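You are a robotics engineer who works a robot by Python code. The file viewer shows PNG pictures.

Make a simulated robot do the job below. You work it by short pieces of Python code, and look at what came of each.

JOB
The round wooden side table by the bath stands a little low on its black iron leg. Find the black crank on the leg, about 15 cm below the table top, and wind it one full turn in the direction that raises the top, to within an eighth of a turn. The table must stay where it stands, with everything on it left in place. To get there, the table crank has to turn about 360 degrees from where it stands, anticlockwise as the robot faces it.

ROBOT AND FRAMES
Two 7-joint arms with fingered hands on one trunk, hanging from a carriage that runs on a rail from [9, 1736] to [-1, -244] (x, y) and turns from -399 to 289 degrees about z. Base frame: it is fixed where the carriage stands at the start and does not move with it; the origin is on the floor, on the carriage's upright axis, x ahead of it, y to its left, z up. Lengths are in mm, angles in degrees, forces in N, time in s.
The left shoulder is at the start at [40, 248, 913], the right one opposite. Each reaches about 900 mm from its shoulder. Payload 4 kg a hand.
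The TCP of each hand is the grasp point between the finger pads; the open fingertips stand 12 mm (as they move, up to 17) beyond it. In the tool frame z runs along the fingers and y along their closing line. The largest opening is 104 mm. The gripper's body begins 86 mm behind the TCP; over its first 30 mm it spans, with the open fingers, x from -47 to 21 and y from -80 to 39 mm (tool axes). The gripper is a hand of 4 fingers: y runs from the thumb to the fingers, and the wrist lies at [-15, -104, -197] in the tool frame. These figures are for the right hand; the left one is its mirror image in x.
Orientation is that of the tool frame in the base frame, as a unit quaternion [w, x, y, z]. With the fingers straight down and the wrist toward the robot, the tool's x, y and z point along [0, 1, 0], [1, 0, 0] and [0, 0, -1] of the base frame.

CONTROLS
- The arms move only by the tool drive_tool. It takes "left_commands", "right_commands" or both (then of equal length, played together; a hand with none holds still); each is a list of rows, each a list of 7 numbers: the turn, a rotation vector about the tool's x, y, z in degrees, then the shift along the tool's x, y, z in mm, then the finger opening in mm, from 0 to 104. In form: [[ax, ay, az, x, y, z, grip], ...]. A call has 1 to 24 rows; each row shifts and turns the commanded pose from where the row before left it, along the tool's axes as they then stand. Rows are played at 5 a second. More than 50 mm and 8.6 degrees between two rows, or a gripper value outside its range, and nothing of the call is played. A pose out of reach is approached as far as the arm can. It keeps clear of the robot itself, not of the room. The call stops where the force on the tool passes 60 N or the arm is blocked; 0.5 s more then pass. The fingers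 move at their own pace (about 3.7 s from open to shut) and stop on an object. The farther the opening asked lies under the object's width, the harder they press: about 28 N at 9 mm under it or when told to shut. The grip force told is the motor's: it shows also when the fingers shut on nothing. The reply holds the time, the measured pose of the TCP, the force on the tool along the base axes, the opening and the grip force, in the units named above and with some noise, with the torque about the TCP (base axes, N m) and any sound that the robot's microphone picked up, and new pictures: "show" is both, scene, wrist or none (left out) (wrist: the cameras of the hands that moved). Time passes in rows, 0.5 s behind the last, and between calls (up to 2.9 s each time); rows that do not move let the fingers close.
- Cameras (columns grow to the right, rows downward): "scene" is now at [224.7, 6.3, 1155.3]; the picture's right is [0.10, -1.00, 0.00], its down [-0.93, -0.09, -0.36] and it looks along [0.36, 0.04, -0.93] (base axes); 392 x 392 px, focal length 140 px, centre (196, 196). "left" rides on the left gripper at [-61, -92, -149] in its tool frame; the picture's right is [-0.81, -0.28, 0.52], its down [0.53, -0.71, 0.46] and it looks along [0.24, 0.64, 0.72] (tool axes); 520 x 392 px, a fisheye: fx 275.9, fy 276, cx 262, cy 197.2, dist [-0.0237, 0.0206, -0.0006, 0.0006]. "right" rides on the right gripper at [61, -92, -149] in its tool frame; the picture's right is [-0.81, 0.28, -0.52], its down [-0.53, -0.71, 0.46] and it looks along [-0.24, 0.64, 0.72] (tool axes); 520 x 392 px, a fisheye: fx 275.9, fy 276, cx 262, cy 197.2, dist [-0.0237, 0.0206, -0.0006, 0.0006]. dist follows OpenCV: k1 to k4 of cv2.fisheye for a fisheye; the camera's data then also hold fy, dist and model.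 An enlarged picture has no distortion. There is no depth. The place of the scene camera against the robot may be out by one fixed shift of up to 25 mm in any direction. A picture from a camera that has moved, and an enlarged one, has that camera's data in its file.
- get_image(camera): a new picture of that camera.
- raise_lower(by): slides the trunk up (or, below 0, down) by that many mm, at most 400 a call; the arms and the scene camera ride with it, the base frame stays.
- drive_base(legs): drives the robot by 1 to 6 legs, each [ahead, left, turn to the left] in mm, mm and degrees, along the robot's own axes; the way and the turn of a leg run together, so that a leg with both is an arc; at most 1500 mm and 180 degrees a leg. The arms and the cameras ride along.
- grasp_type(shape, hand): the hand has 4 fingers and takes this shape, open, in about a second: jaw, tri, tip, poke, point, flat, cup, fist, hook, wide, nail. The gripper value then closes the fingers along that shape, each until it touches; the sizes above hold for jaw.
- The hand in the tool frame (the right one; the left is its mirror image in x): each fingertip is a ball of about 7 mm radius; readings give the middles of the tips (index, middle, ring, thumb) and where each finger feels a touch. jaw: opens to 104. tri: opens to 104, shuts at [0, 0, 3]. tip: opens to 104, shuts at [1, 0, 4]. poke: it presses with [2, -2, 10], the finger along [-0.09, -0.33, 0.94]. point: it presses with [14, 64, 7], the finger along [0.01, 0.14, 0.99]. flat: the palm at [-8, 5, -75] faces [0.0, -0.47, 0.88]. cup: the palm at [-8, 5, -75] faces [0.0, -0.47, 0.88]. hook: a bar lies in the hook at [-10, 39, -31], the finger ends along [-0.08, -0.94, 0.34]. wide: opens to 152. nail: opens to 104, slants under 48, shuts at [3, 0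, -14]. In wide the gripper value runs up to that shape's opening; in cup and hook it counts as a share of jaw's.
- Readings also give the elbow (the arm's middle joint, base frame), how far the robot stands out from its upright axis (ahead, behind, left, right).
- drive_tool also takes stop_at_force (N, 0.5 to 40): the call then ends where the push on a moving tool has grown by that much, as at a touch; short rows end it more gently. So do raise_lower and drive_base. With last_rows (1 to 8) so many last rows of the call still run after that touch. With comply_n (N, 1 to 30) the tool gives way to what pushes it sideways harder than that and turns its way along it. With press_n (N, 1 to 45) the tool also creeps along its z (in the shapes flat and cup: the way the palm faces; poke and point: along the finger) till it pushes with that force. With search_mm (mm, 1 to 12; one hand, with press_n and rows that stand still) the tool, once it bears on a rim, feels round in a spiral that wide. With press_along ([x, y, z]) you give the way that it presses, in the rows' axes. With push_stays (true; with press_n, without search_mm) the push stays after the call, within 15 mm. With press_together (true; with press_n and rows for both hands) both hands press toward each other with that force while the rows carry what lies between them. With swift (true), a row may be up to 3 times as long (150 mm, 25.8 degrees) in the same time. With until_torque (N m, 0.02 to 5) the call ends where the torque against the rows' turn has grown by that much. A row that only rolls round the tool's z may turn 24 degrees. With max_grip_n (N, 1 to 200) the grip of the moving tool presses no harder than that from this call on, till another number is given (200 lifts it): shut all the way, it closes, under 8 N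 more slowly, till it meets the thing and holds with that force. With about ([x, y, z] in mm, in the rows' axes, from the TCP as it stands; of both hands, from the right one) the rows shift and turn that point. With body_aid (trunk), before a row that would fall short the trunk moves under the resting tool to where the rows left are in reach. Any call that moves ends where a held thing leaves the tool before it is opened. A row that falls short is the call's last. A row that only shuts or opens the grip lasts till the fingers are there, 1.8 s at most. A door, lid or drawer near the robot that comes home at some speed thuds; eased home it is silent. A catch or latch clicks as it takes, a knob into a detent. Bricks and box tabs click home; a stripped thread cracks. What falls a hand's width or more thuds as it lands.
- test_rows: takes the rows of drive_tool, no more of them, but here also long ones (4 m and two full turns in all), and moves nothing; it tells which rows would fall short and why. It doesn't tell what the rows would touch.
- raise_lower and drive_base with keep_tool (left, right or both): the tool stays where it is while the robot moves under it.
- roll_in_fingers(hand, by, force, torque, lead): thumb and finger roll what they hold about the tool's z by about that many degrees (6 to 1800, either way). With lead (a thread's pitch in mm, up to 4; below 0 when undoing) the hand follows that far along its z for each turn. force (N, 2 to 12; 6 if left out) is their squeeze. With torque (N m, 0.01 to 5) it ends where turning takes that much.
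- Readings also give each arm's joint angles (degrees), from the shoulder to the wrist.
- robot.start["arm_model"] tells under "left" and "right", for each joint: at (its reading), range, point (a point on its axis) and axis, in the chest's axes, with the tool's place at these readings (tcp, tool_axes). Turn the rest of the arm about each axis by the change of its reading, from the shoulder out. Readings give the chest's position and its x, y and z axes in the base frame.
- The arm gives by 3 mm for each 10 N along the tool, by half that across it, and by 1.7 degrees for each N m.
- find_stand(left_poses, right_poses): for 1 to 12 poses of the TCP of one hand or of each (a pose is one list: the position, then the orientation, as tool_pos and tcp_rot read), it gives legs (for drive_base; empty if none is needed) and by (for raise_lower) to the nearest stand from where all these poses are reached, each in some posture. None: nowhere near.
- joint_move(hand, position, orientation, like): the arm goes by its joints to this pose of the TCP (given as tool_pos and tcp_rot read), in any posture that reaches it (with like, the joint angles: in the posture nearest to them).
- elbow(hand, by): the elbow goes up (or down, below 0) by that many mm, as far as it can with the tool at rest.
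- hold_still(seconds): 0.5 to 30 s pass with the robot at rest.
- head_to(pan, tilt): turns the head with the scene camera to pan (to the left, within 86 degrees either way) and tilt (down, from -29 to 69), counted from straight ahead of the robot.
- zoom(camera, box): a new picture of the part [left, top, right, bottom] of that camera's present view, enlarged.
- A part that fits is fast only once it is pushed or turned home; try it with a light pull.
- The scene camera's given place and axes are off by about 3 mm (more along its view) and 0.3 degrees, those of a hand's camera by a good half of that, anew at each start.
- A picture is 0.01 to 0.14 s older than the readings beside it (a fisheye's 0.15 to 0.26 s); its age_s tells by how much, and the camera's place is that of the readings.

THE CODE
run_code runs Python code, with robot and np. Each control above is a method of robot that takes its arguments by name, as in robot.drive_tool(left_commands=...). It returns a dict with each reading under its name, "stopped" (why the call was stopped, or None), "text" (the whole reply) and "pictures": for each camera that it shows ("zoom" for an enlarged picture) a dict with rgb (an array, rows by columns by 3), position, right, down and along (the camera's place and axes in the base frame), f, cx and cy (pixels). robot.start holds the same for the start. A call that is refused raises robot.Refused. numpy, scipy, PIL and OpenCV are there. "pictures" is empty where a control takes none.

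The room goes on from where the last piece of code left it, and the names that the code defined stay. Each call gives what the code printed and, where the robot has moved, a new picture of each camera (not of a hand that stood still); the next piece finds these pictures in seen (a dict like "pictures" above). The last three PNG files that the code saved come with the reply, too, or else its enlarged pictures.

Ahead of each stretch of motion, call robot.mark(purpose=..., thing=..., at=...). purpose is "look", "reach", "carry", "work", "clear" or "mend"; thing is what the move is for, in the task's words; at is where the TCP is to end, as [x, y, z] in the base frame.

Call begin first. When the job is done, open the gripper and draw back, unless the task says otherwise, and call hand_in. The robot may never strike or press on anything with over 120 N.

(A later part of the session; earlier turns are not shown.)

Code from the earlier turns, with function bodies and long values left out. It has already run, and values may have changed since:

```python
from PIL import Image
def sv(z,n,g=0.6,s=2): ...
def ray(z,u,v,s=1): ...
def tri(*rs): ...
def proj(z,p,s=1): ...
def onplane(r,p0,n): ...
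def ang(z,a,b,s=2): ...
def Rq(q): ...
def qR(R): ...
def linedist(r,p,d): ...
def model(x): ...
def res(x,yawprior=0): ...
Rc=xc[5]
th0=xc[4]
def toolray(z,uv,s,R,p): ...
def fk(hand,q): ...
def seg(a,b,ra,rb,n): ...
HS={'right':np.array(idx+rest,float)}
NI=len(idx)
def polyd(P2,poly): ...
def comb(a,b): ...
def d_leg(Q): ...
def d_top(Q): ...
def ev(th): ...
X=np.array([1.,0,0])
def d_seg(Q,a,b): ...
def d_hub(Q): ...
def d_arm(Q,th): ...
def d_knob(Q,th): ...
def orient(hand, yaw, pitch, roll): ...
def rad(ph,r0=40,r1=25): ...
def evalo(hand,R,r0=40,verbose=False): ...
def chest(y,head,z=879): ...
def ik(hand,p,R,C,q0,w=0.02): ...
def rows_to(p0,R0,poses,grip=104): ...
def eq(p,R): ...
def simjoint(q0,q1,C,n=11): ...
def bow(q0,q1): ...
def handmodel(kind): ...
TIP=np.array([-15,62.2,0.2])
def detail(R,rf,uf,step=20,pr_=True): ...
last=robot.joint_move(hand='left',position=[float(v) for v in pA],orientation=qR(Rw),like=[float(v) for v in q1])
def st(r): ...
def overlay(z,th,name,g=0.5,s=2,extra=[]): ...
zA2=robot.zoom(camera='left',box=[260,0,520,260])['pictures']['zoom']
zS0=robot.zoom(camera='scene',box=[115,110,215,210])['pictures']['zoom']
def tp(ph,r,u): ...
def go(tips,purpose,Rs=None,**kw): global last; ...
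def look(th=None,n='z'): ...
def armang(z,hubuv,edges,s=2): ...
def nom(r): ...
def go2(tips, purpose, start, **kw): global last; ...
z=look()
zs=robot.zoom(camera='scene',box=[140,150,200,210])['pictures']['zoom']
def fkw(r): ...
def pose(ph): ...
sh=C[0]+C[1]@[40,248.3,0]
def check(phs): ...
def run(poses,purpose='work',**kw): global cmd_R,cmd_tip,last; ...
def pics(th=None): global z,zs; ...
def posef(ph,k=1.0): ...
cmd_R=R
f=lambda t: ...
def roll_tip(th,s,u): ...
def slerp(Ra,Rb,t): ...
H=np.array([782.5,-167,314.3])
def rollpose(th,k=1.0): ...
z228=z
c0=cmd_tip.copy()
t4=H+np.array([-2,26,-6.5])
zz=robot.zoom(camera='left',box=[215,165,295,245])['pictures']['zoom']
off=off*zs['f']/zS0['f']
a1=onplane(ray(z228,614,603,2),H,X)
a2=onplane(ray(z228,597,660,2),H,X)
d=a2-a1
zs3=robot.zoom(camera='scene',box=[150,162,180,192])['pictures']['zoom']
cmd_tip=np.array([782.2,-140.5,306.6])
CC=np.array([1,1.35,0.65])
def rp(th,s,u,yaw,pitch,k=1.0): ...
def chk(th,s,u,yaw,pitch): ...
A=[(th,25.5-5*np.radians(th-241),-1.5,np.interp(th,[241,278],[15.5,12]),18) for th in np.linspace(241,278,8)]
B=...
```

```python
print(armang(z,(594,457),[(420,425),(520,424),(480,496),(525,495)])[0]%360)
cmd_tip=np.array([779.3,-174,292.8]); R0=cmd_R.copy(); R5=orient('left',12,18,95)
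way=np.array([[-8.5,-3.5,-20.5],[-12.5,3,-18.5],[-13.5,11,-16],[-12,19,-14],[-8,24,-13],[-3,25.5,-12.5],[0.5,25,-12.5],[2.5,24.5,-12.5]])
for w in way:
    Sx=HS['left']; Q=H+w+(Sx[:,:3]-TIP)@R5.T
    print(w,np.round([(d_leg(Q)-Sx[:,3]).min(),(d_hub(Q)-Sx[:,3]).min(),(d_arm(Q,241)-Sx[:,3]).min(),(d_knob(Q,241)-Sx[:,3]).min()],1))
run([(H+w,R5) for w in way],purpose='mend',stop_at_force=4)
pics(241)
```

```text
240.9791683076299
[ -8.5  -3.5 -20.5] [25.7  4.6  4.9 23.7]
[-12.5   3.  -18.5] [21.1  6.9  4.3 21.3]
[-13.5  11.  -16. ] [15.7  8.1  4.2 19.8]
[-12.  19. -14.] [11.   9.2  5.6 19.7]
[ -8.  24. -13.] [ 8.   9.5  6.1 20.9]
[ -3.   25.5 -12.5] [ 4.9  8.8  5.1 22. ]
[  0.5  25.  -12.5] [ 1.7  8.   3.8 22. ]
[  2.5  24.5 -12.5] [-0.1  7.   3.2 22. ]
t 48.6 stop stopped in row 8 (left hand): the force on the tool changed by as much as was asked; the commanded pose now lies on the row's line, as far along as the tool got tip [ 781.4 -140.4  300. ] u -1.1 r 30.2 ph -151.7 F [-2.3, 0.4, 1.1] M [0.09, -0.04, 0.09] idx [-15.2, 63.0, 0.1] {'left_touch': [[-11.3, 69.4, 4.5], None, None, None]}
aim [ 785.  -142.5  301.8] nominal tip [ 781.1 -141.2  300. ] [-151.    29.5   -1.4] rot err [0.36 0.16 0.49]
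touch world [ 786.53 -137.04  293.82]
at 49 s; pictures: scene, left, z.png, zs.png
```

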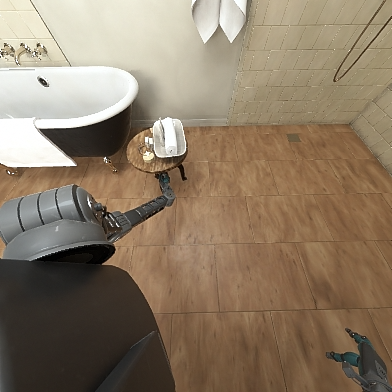

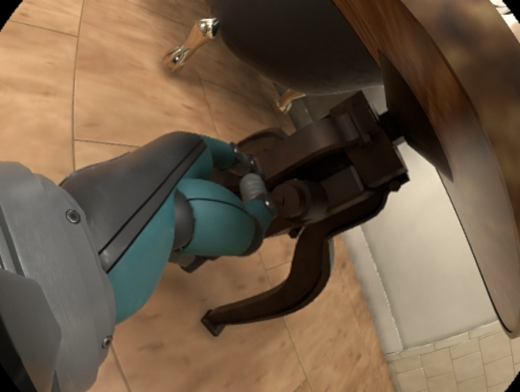

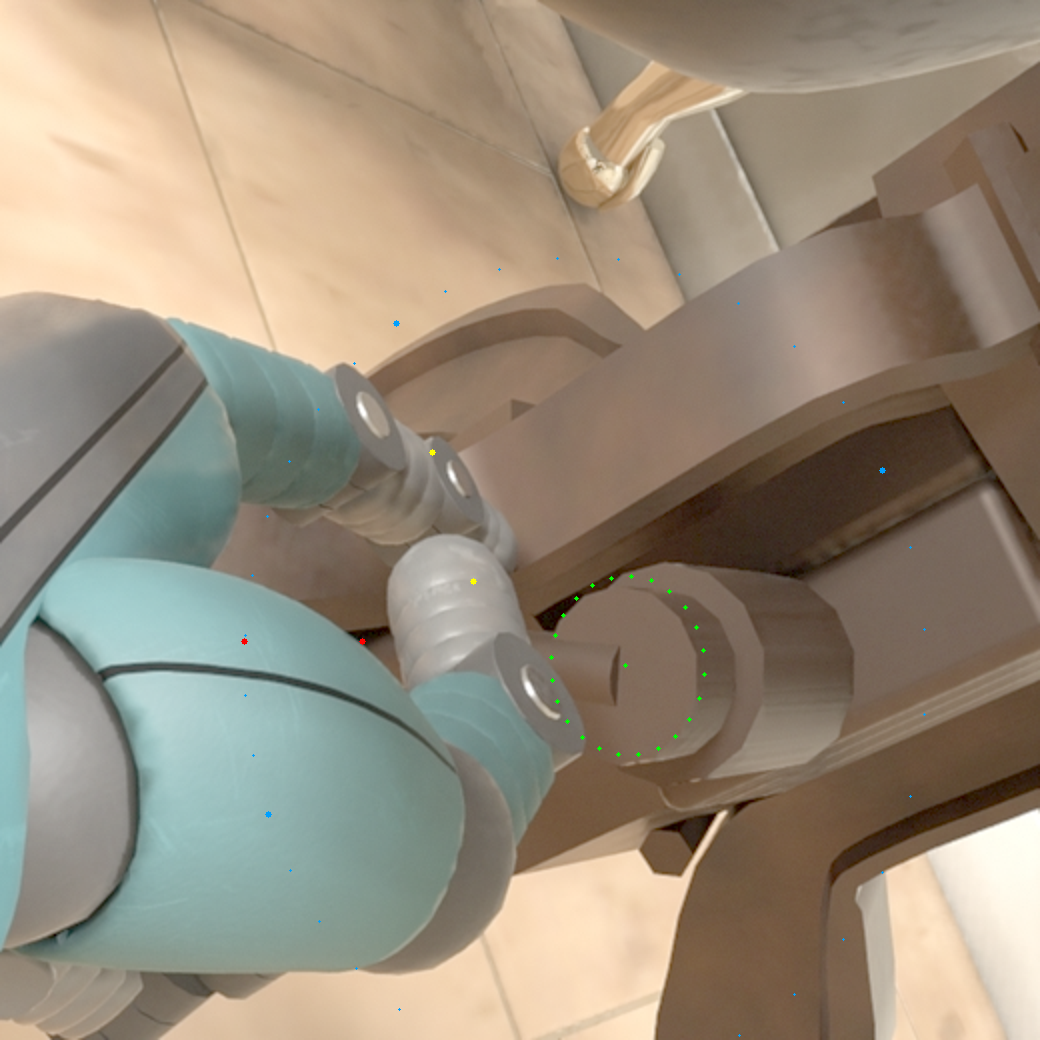

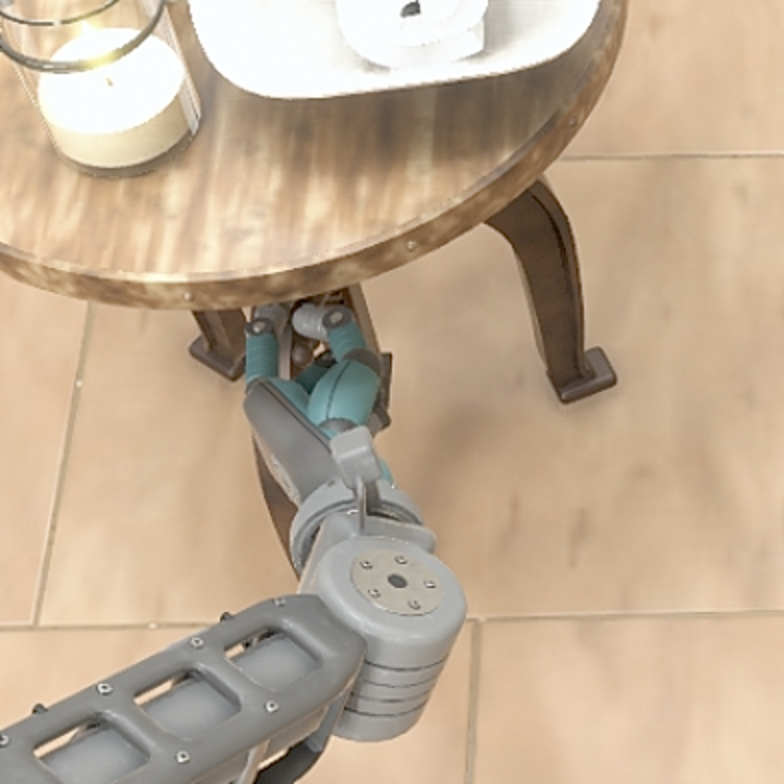

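```python
cmd_tip=np.array([783.6,-141.8,299.7]); cmd_R=R5
way=np.array([[2,22,-13.5],[3.5,18.5,-14.2],[5,14.5,-15.5],[6,10.5,-17],[6.5,6.5,-18.7],[7,2.5,-20.3],[7,-1,-21.3],[7,-4.5,-22]])
run([(H+w,orient('left',12+3*min(1,i/3),18,95)) for i,w in enumerate(way)],stop_at_force=18)
pics(265)
```

```text
t 50.8 stop None tip [ 783.6 -157.   292. ] u 1.1 r 24.4 ph -114.2 F [-4.3, 8.8, 4.7] M [0.37, -0.09, 0.47] idx [-12.8, 68.0, -3.3] {'left_touch': [[-13.1, 64.5, 0.3], None, None, None]}
aim [ 789.5 -171.5  292.3] nominal tip [ 785.6 -163.2  294.8] [-100.9   19.9    3.1] rot err [ 1.1  -0.29  1.46]
touch world [ 785.86 -161.42  292.39]
at 51 s; pictures: scene, right, left, z.png, zs.png
```

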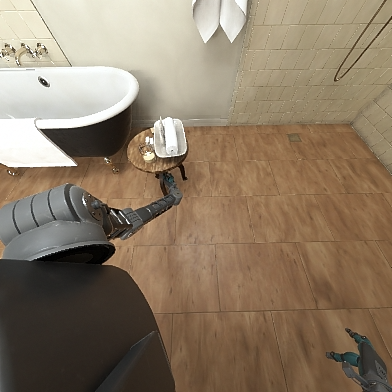

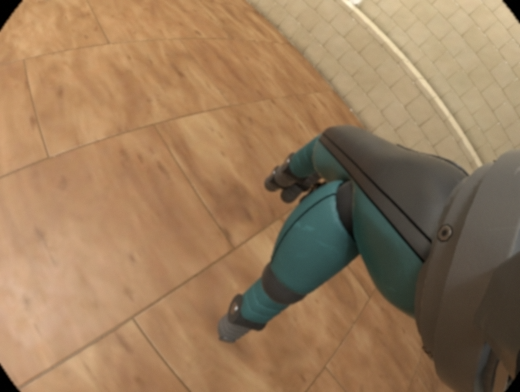

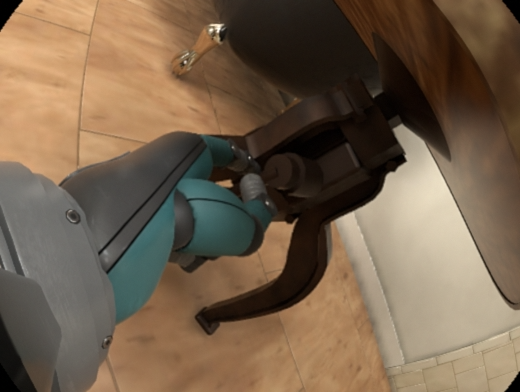

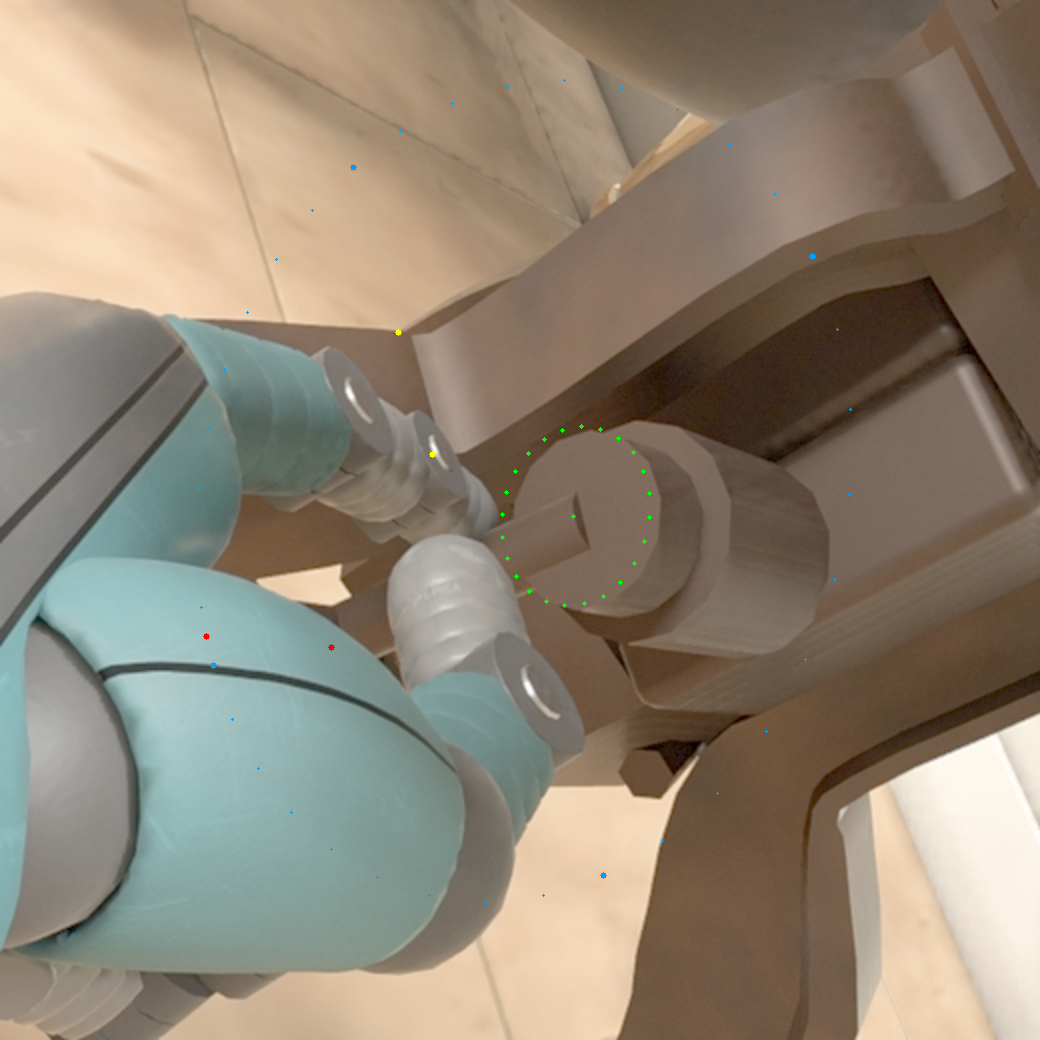

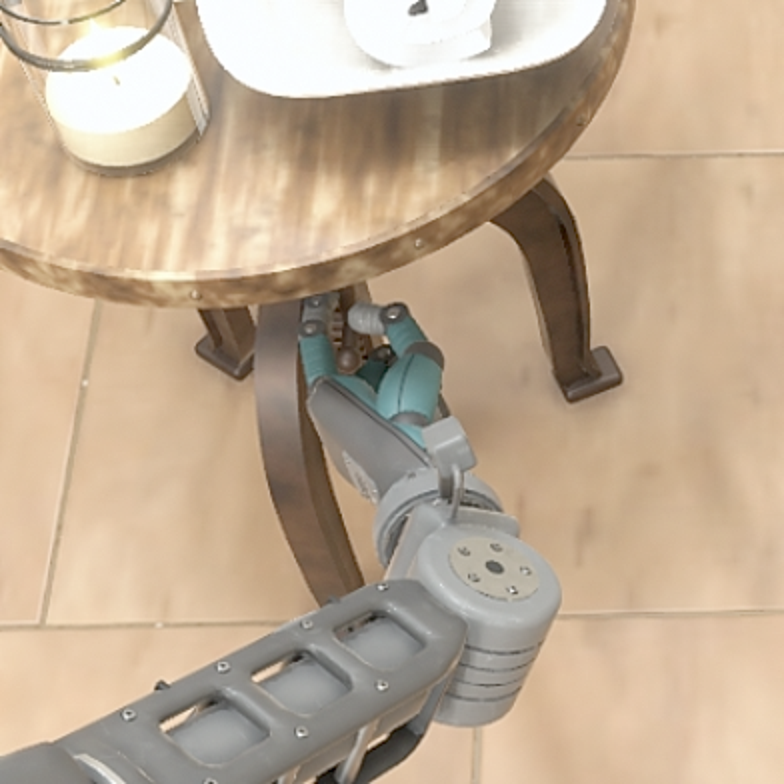

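```python
H=np.array([783.2,-167.3,314.4])
B=[(th,38-6*np.radians(th-275),np.interp(th,[275,342],[5.5,4.5]),np.interp(th,[275,310,342],[12,4,0]),np.interp(th,[275,342],[18,13])) for th in np.linspace(275,341,11)]
for a_ in B[::2]: chk(*a_)
R6=orient('left',14,18,95)
ps=[(H+np.array(w),R6) for w in ([6,2,-23.5],[5.5,8,-27.5],[5,11.5,-32.5],[5,11.5,-37])]+[rp(*B[0],k=0.3),rp(*B[0],k=0.8)]+[rp(*b_) for b_ in B[1:]]
run(ps,stop_at_force=18)
print('expected tip',rp(*B[-1],k=0)[0])
pics(342)
```

```text
[275.   38.    8.3  16.3   7.6   7.7 638.2]
[288.2  36.6  16.   15.1   8.7   5.2 639. ]
[301.4  35.2  22.9  13.9   9.8   4.4 638.5]
[314.6  33.9  29.1  12.7  10.9   5.7 637.3]
[327.8  32.5  35.   11.   12.1   7.3 635.8]
[341.   31.1  39.9   9.3  13.3   5.3 633.4]
t 55.0 stop None tip [ 779.6 -197.3  293. ] u -3.6 r 36.9 ph -35.5 F [-2.0, 3.9, -7.4] M [-0.3, 0.24, 0.3] idx [-12.7, 56.6, 2.0] {'left_touch': [[-15.5, 57.2, 5.6], None, None, None]}
aim [ 787.7 -196.6  298.3] nominal tip [ 781.8 -191.5  294.3] [-39.7  31.5  -1.4] rot err [-0.19  0.91  0.9 ]
touch world [ 783.49 -198.67  295.07]
expected tip [ 787.71 -192.79  292.93]
at 55 s; pictures: scene, left, z.png, zs.png
```

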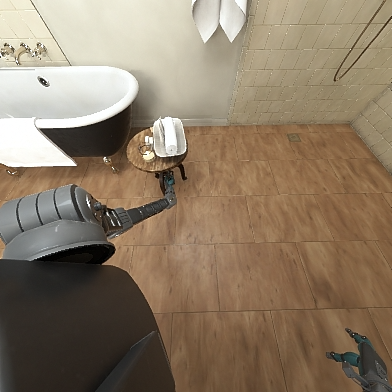

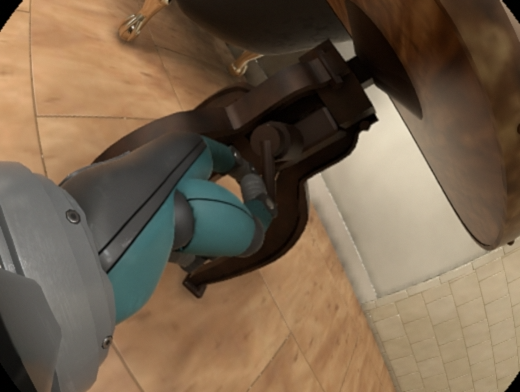

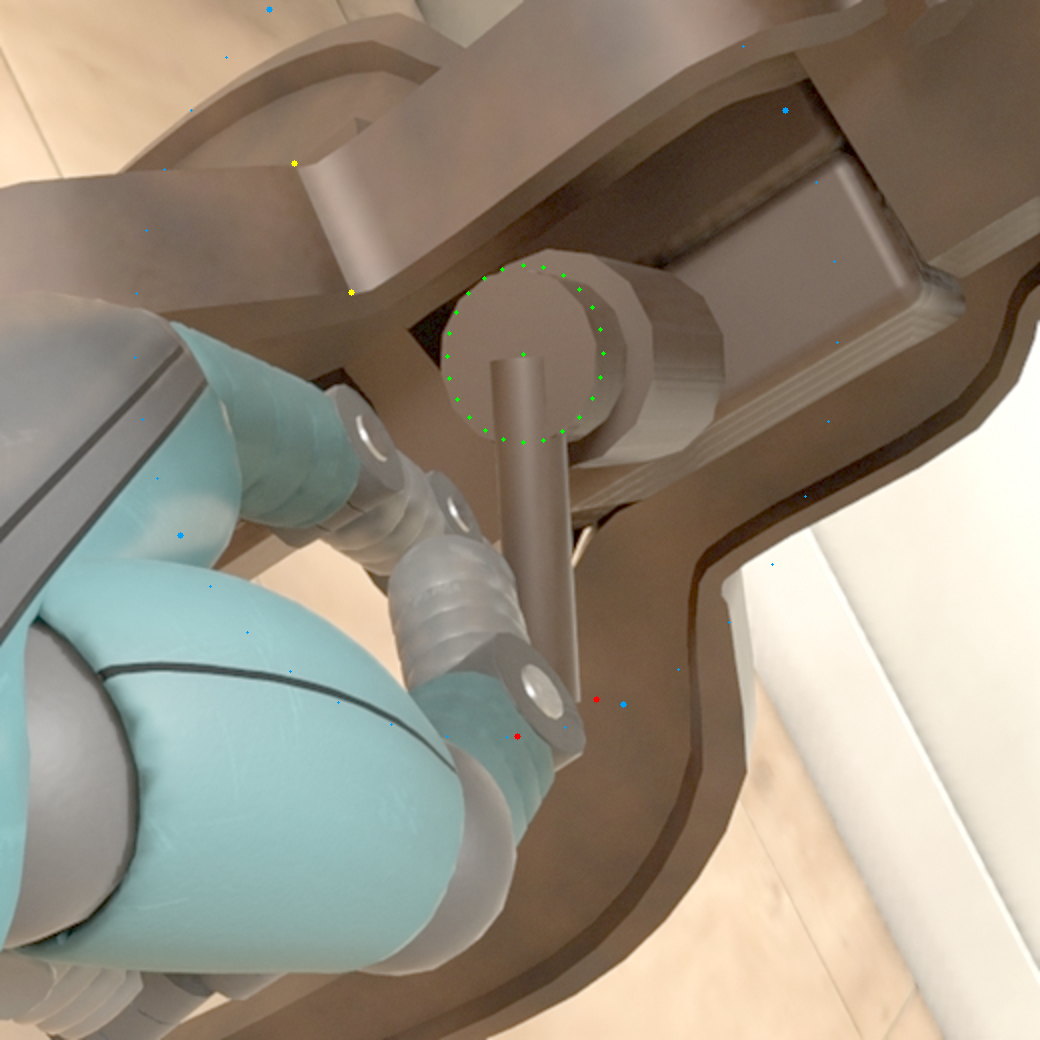

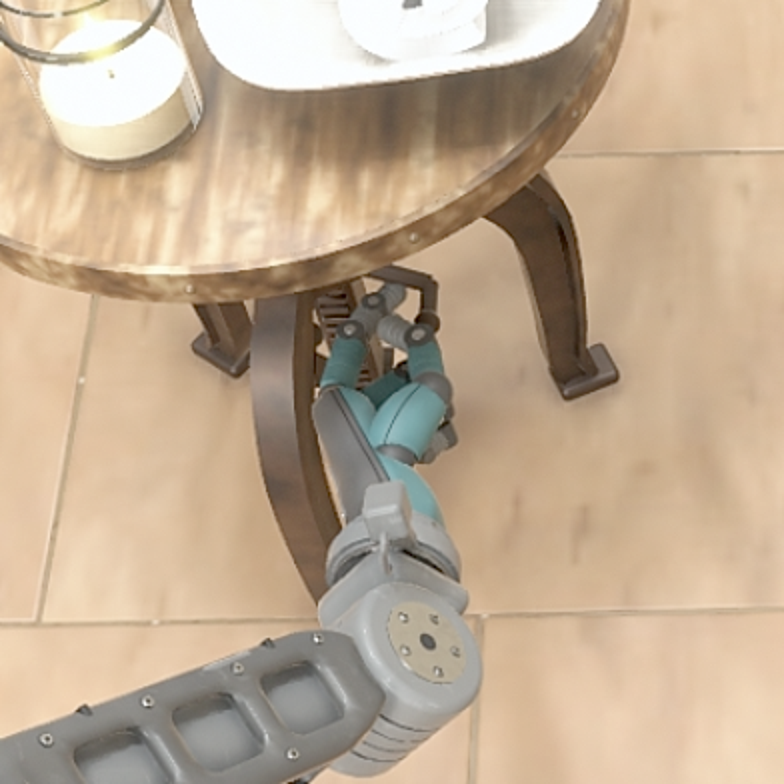

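```python
print('angle now',armang(z,(518,358),[(499,500),(571,500),(577,640)])[0]%360)
c0=cmd_tip.copy()
way=[[-3,3,-5],[-10,6,-8],[-25,8,-9],[-50,8,-9],[-85,6,-8],[-120,4,-7],[-150,2,-6],[-170,1,-5],[-178,1,-5]]
run([(c0+np.array(w),cmd_R) for w in way],purpose='clear')
last=robot.grasp_type(shape='jaw',hand='left'); print(last['left_width'],last['left_contact_force'],last['stopped'])
zE=robot.zoom(camera='left',box=[260,100,370,210])['pictures']['zoom']; overlay(zE,th0,'zE')
zE2=robot.zoom(camera='left',box=[260,0,520,260])['pictures']['zoom']; sv(zE2,'zE2',0.6)
zS1=robot.zoom(camera='scene',box=[115,110,215,210])['pictures']['zoom']
Image.fromarray(np.hstack([zS0['rgb'],zS1['rgb']])).resize((1568,784),Image.BICUBIC).save('cmp.png')
```

```text
angle now 333.8594862731663
t 57.9 stop None tip [ 612.1 -196.6  293.6] u -171.1 r 36.0 ph -35.4 F [-0.9, 0.6, -0.6] M [0.01, -0.01, 0.01] idx [-13.4, 63.8, 0.3] {}
aim [ 609.7 -195.6  293.3] nominal tip [ 611.4 -197.7  295.5] [ -31.9   35.8 -171.8] rot err [ 0.2  -0.05  0.18]
96.1 [0.1, -0.4, -0.2] None
at 59 s; pictures: scene, left, zE.png, zE2.png, cmp.png
```

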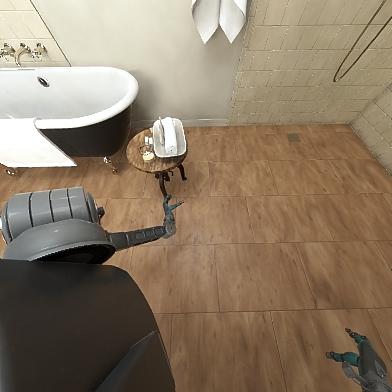

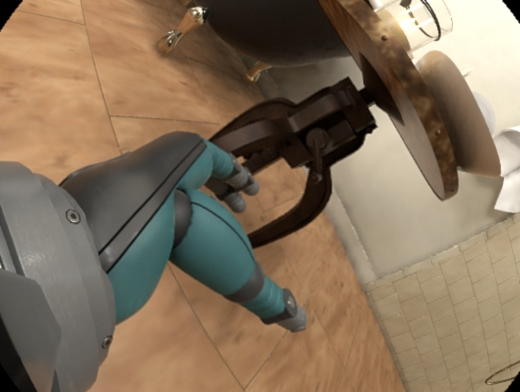

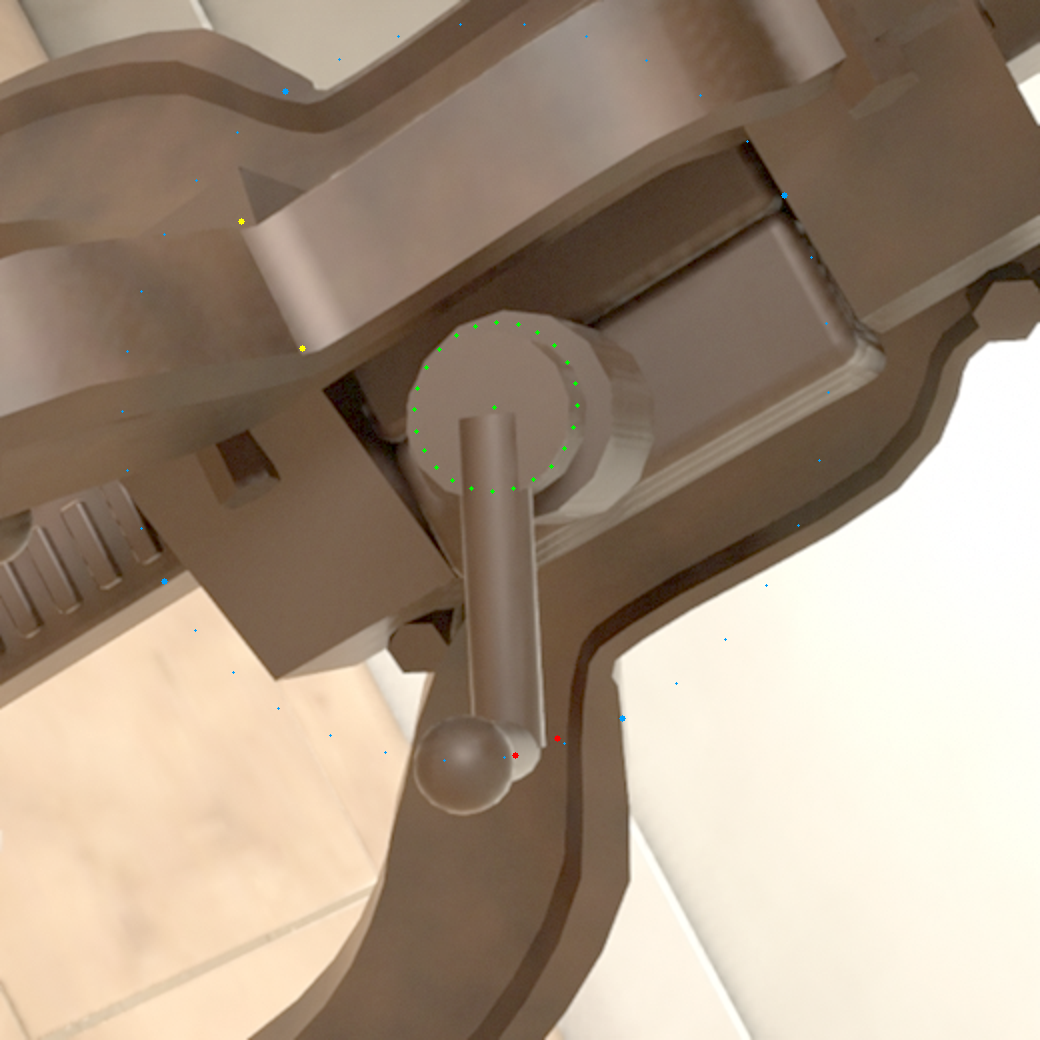

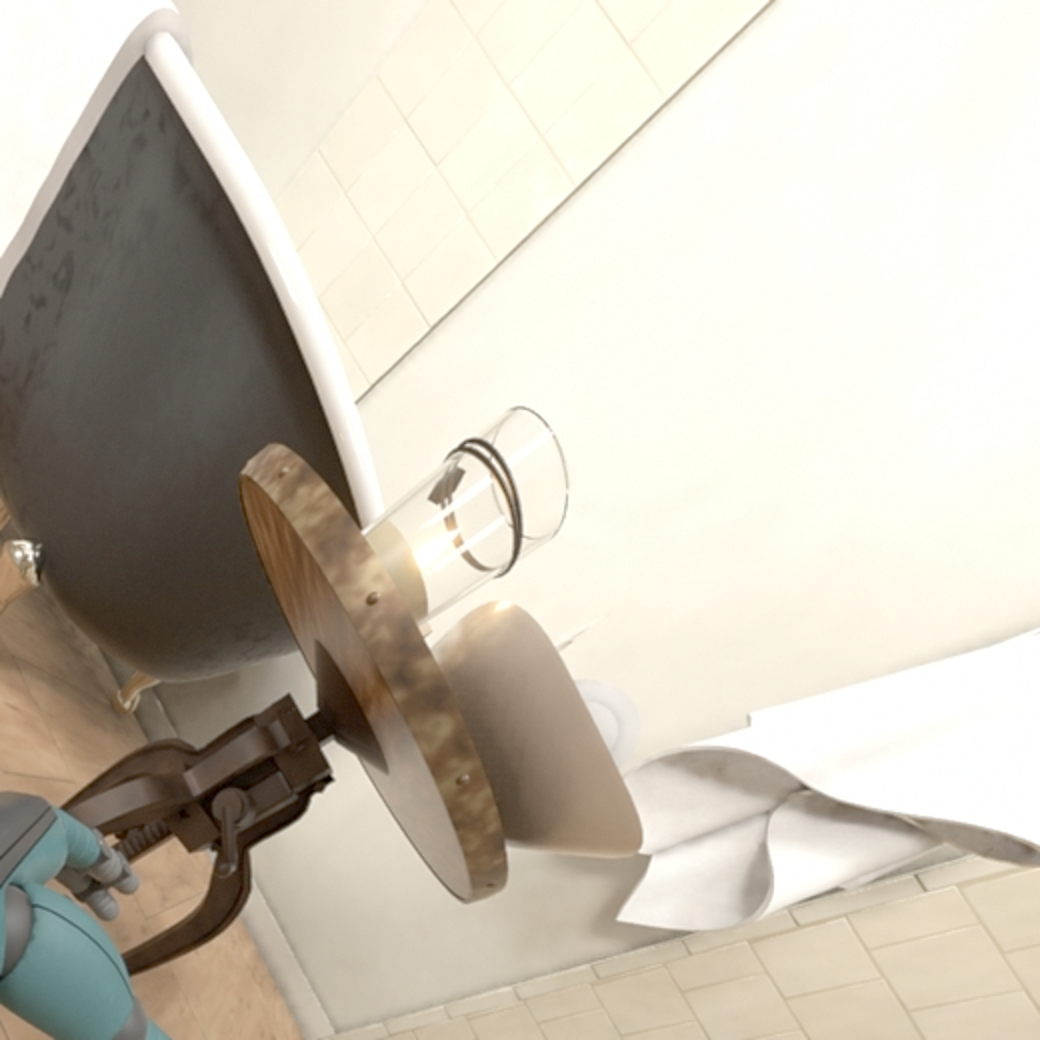

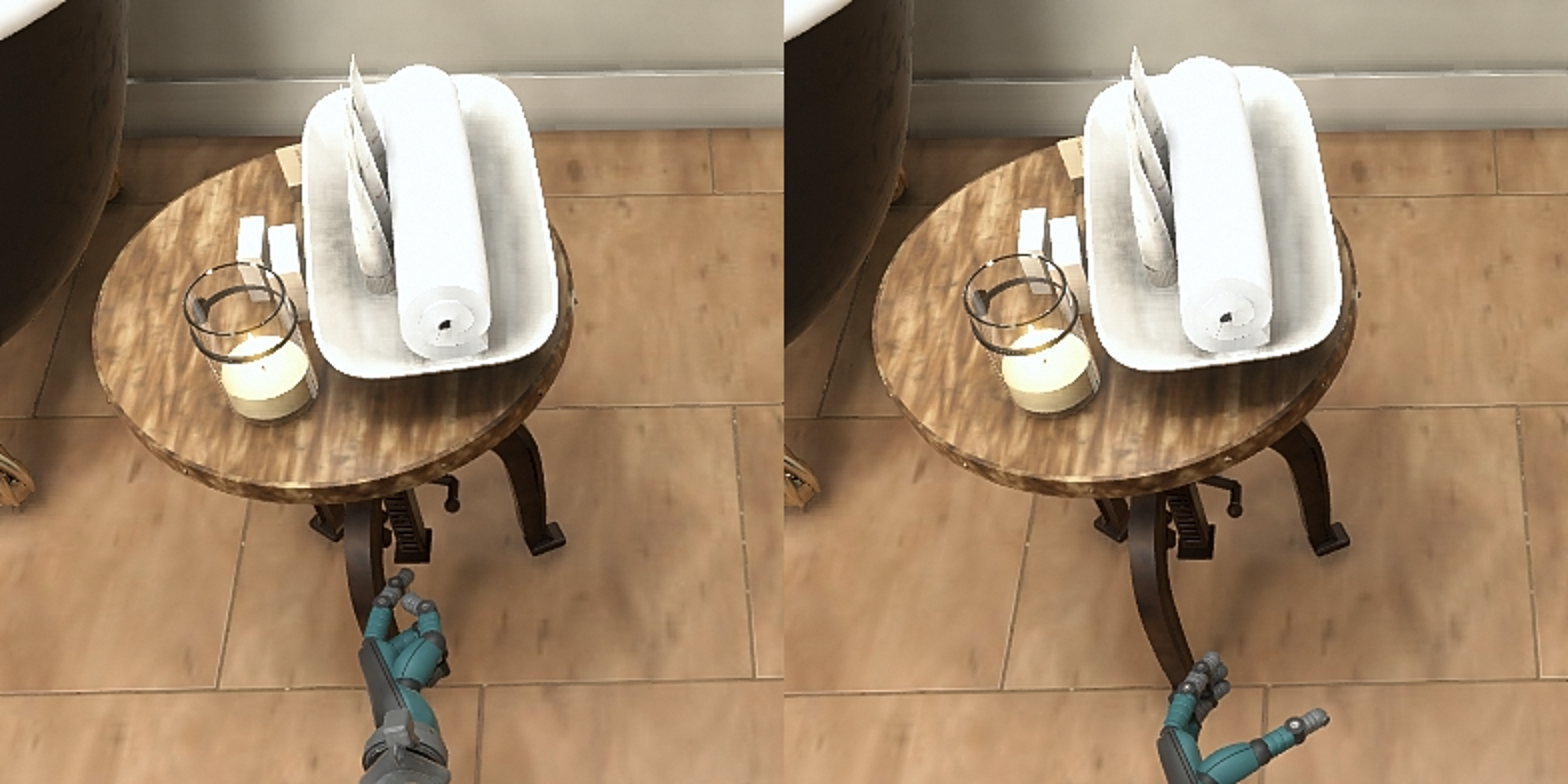

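```python
hb=onplane(ray(zE,487,414,2),H,X); kb=onplane(ray(zE,464,764,2),H-24.2*X,X); d=kb-hb
thE=np.degrees(np.arctan2(d[2],-d[1])); print('end angle',thE,'turned',thE+360-th0)
r0=onplane(ray(zA2,399,531,2),np.array([666,0,0]),X); r1=onplane(ray(zE2,374,598,2),np.array([666,0,0]),X); print('rim rivet before/after',r0,r1)
print('foot before/after',onplane(ray(zS0,565,541,2),np.zeros(3),np.array([0,0,1.])),onplane(ray(zS1,1349-784,541,2),np.zeros(3),np.array([0,0,1.])))
```

```text
end angle -25.32749669257439 turned 352.84207269392704
rim rivet before/after [ 666.   -138.87  440.95] [ 666.   -137.39  447.78]
foot before/after [ 941.69 -296.09    0.  ] [ 942.66 -295.79    0.  ]
at 59 s; pictures: none, as the robot has not moved
```

Request:
hand_in()

```text
Handed in.
```

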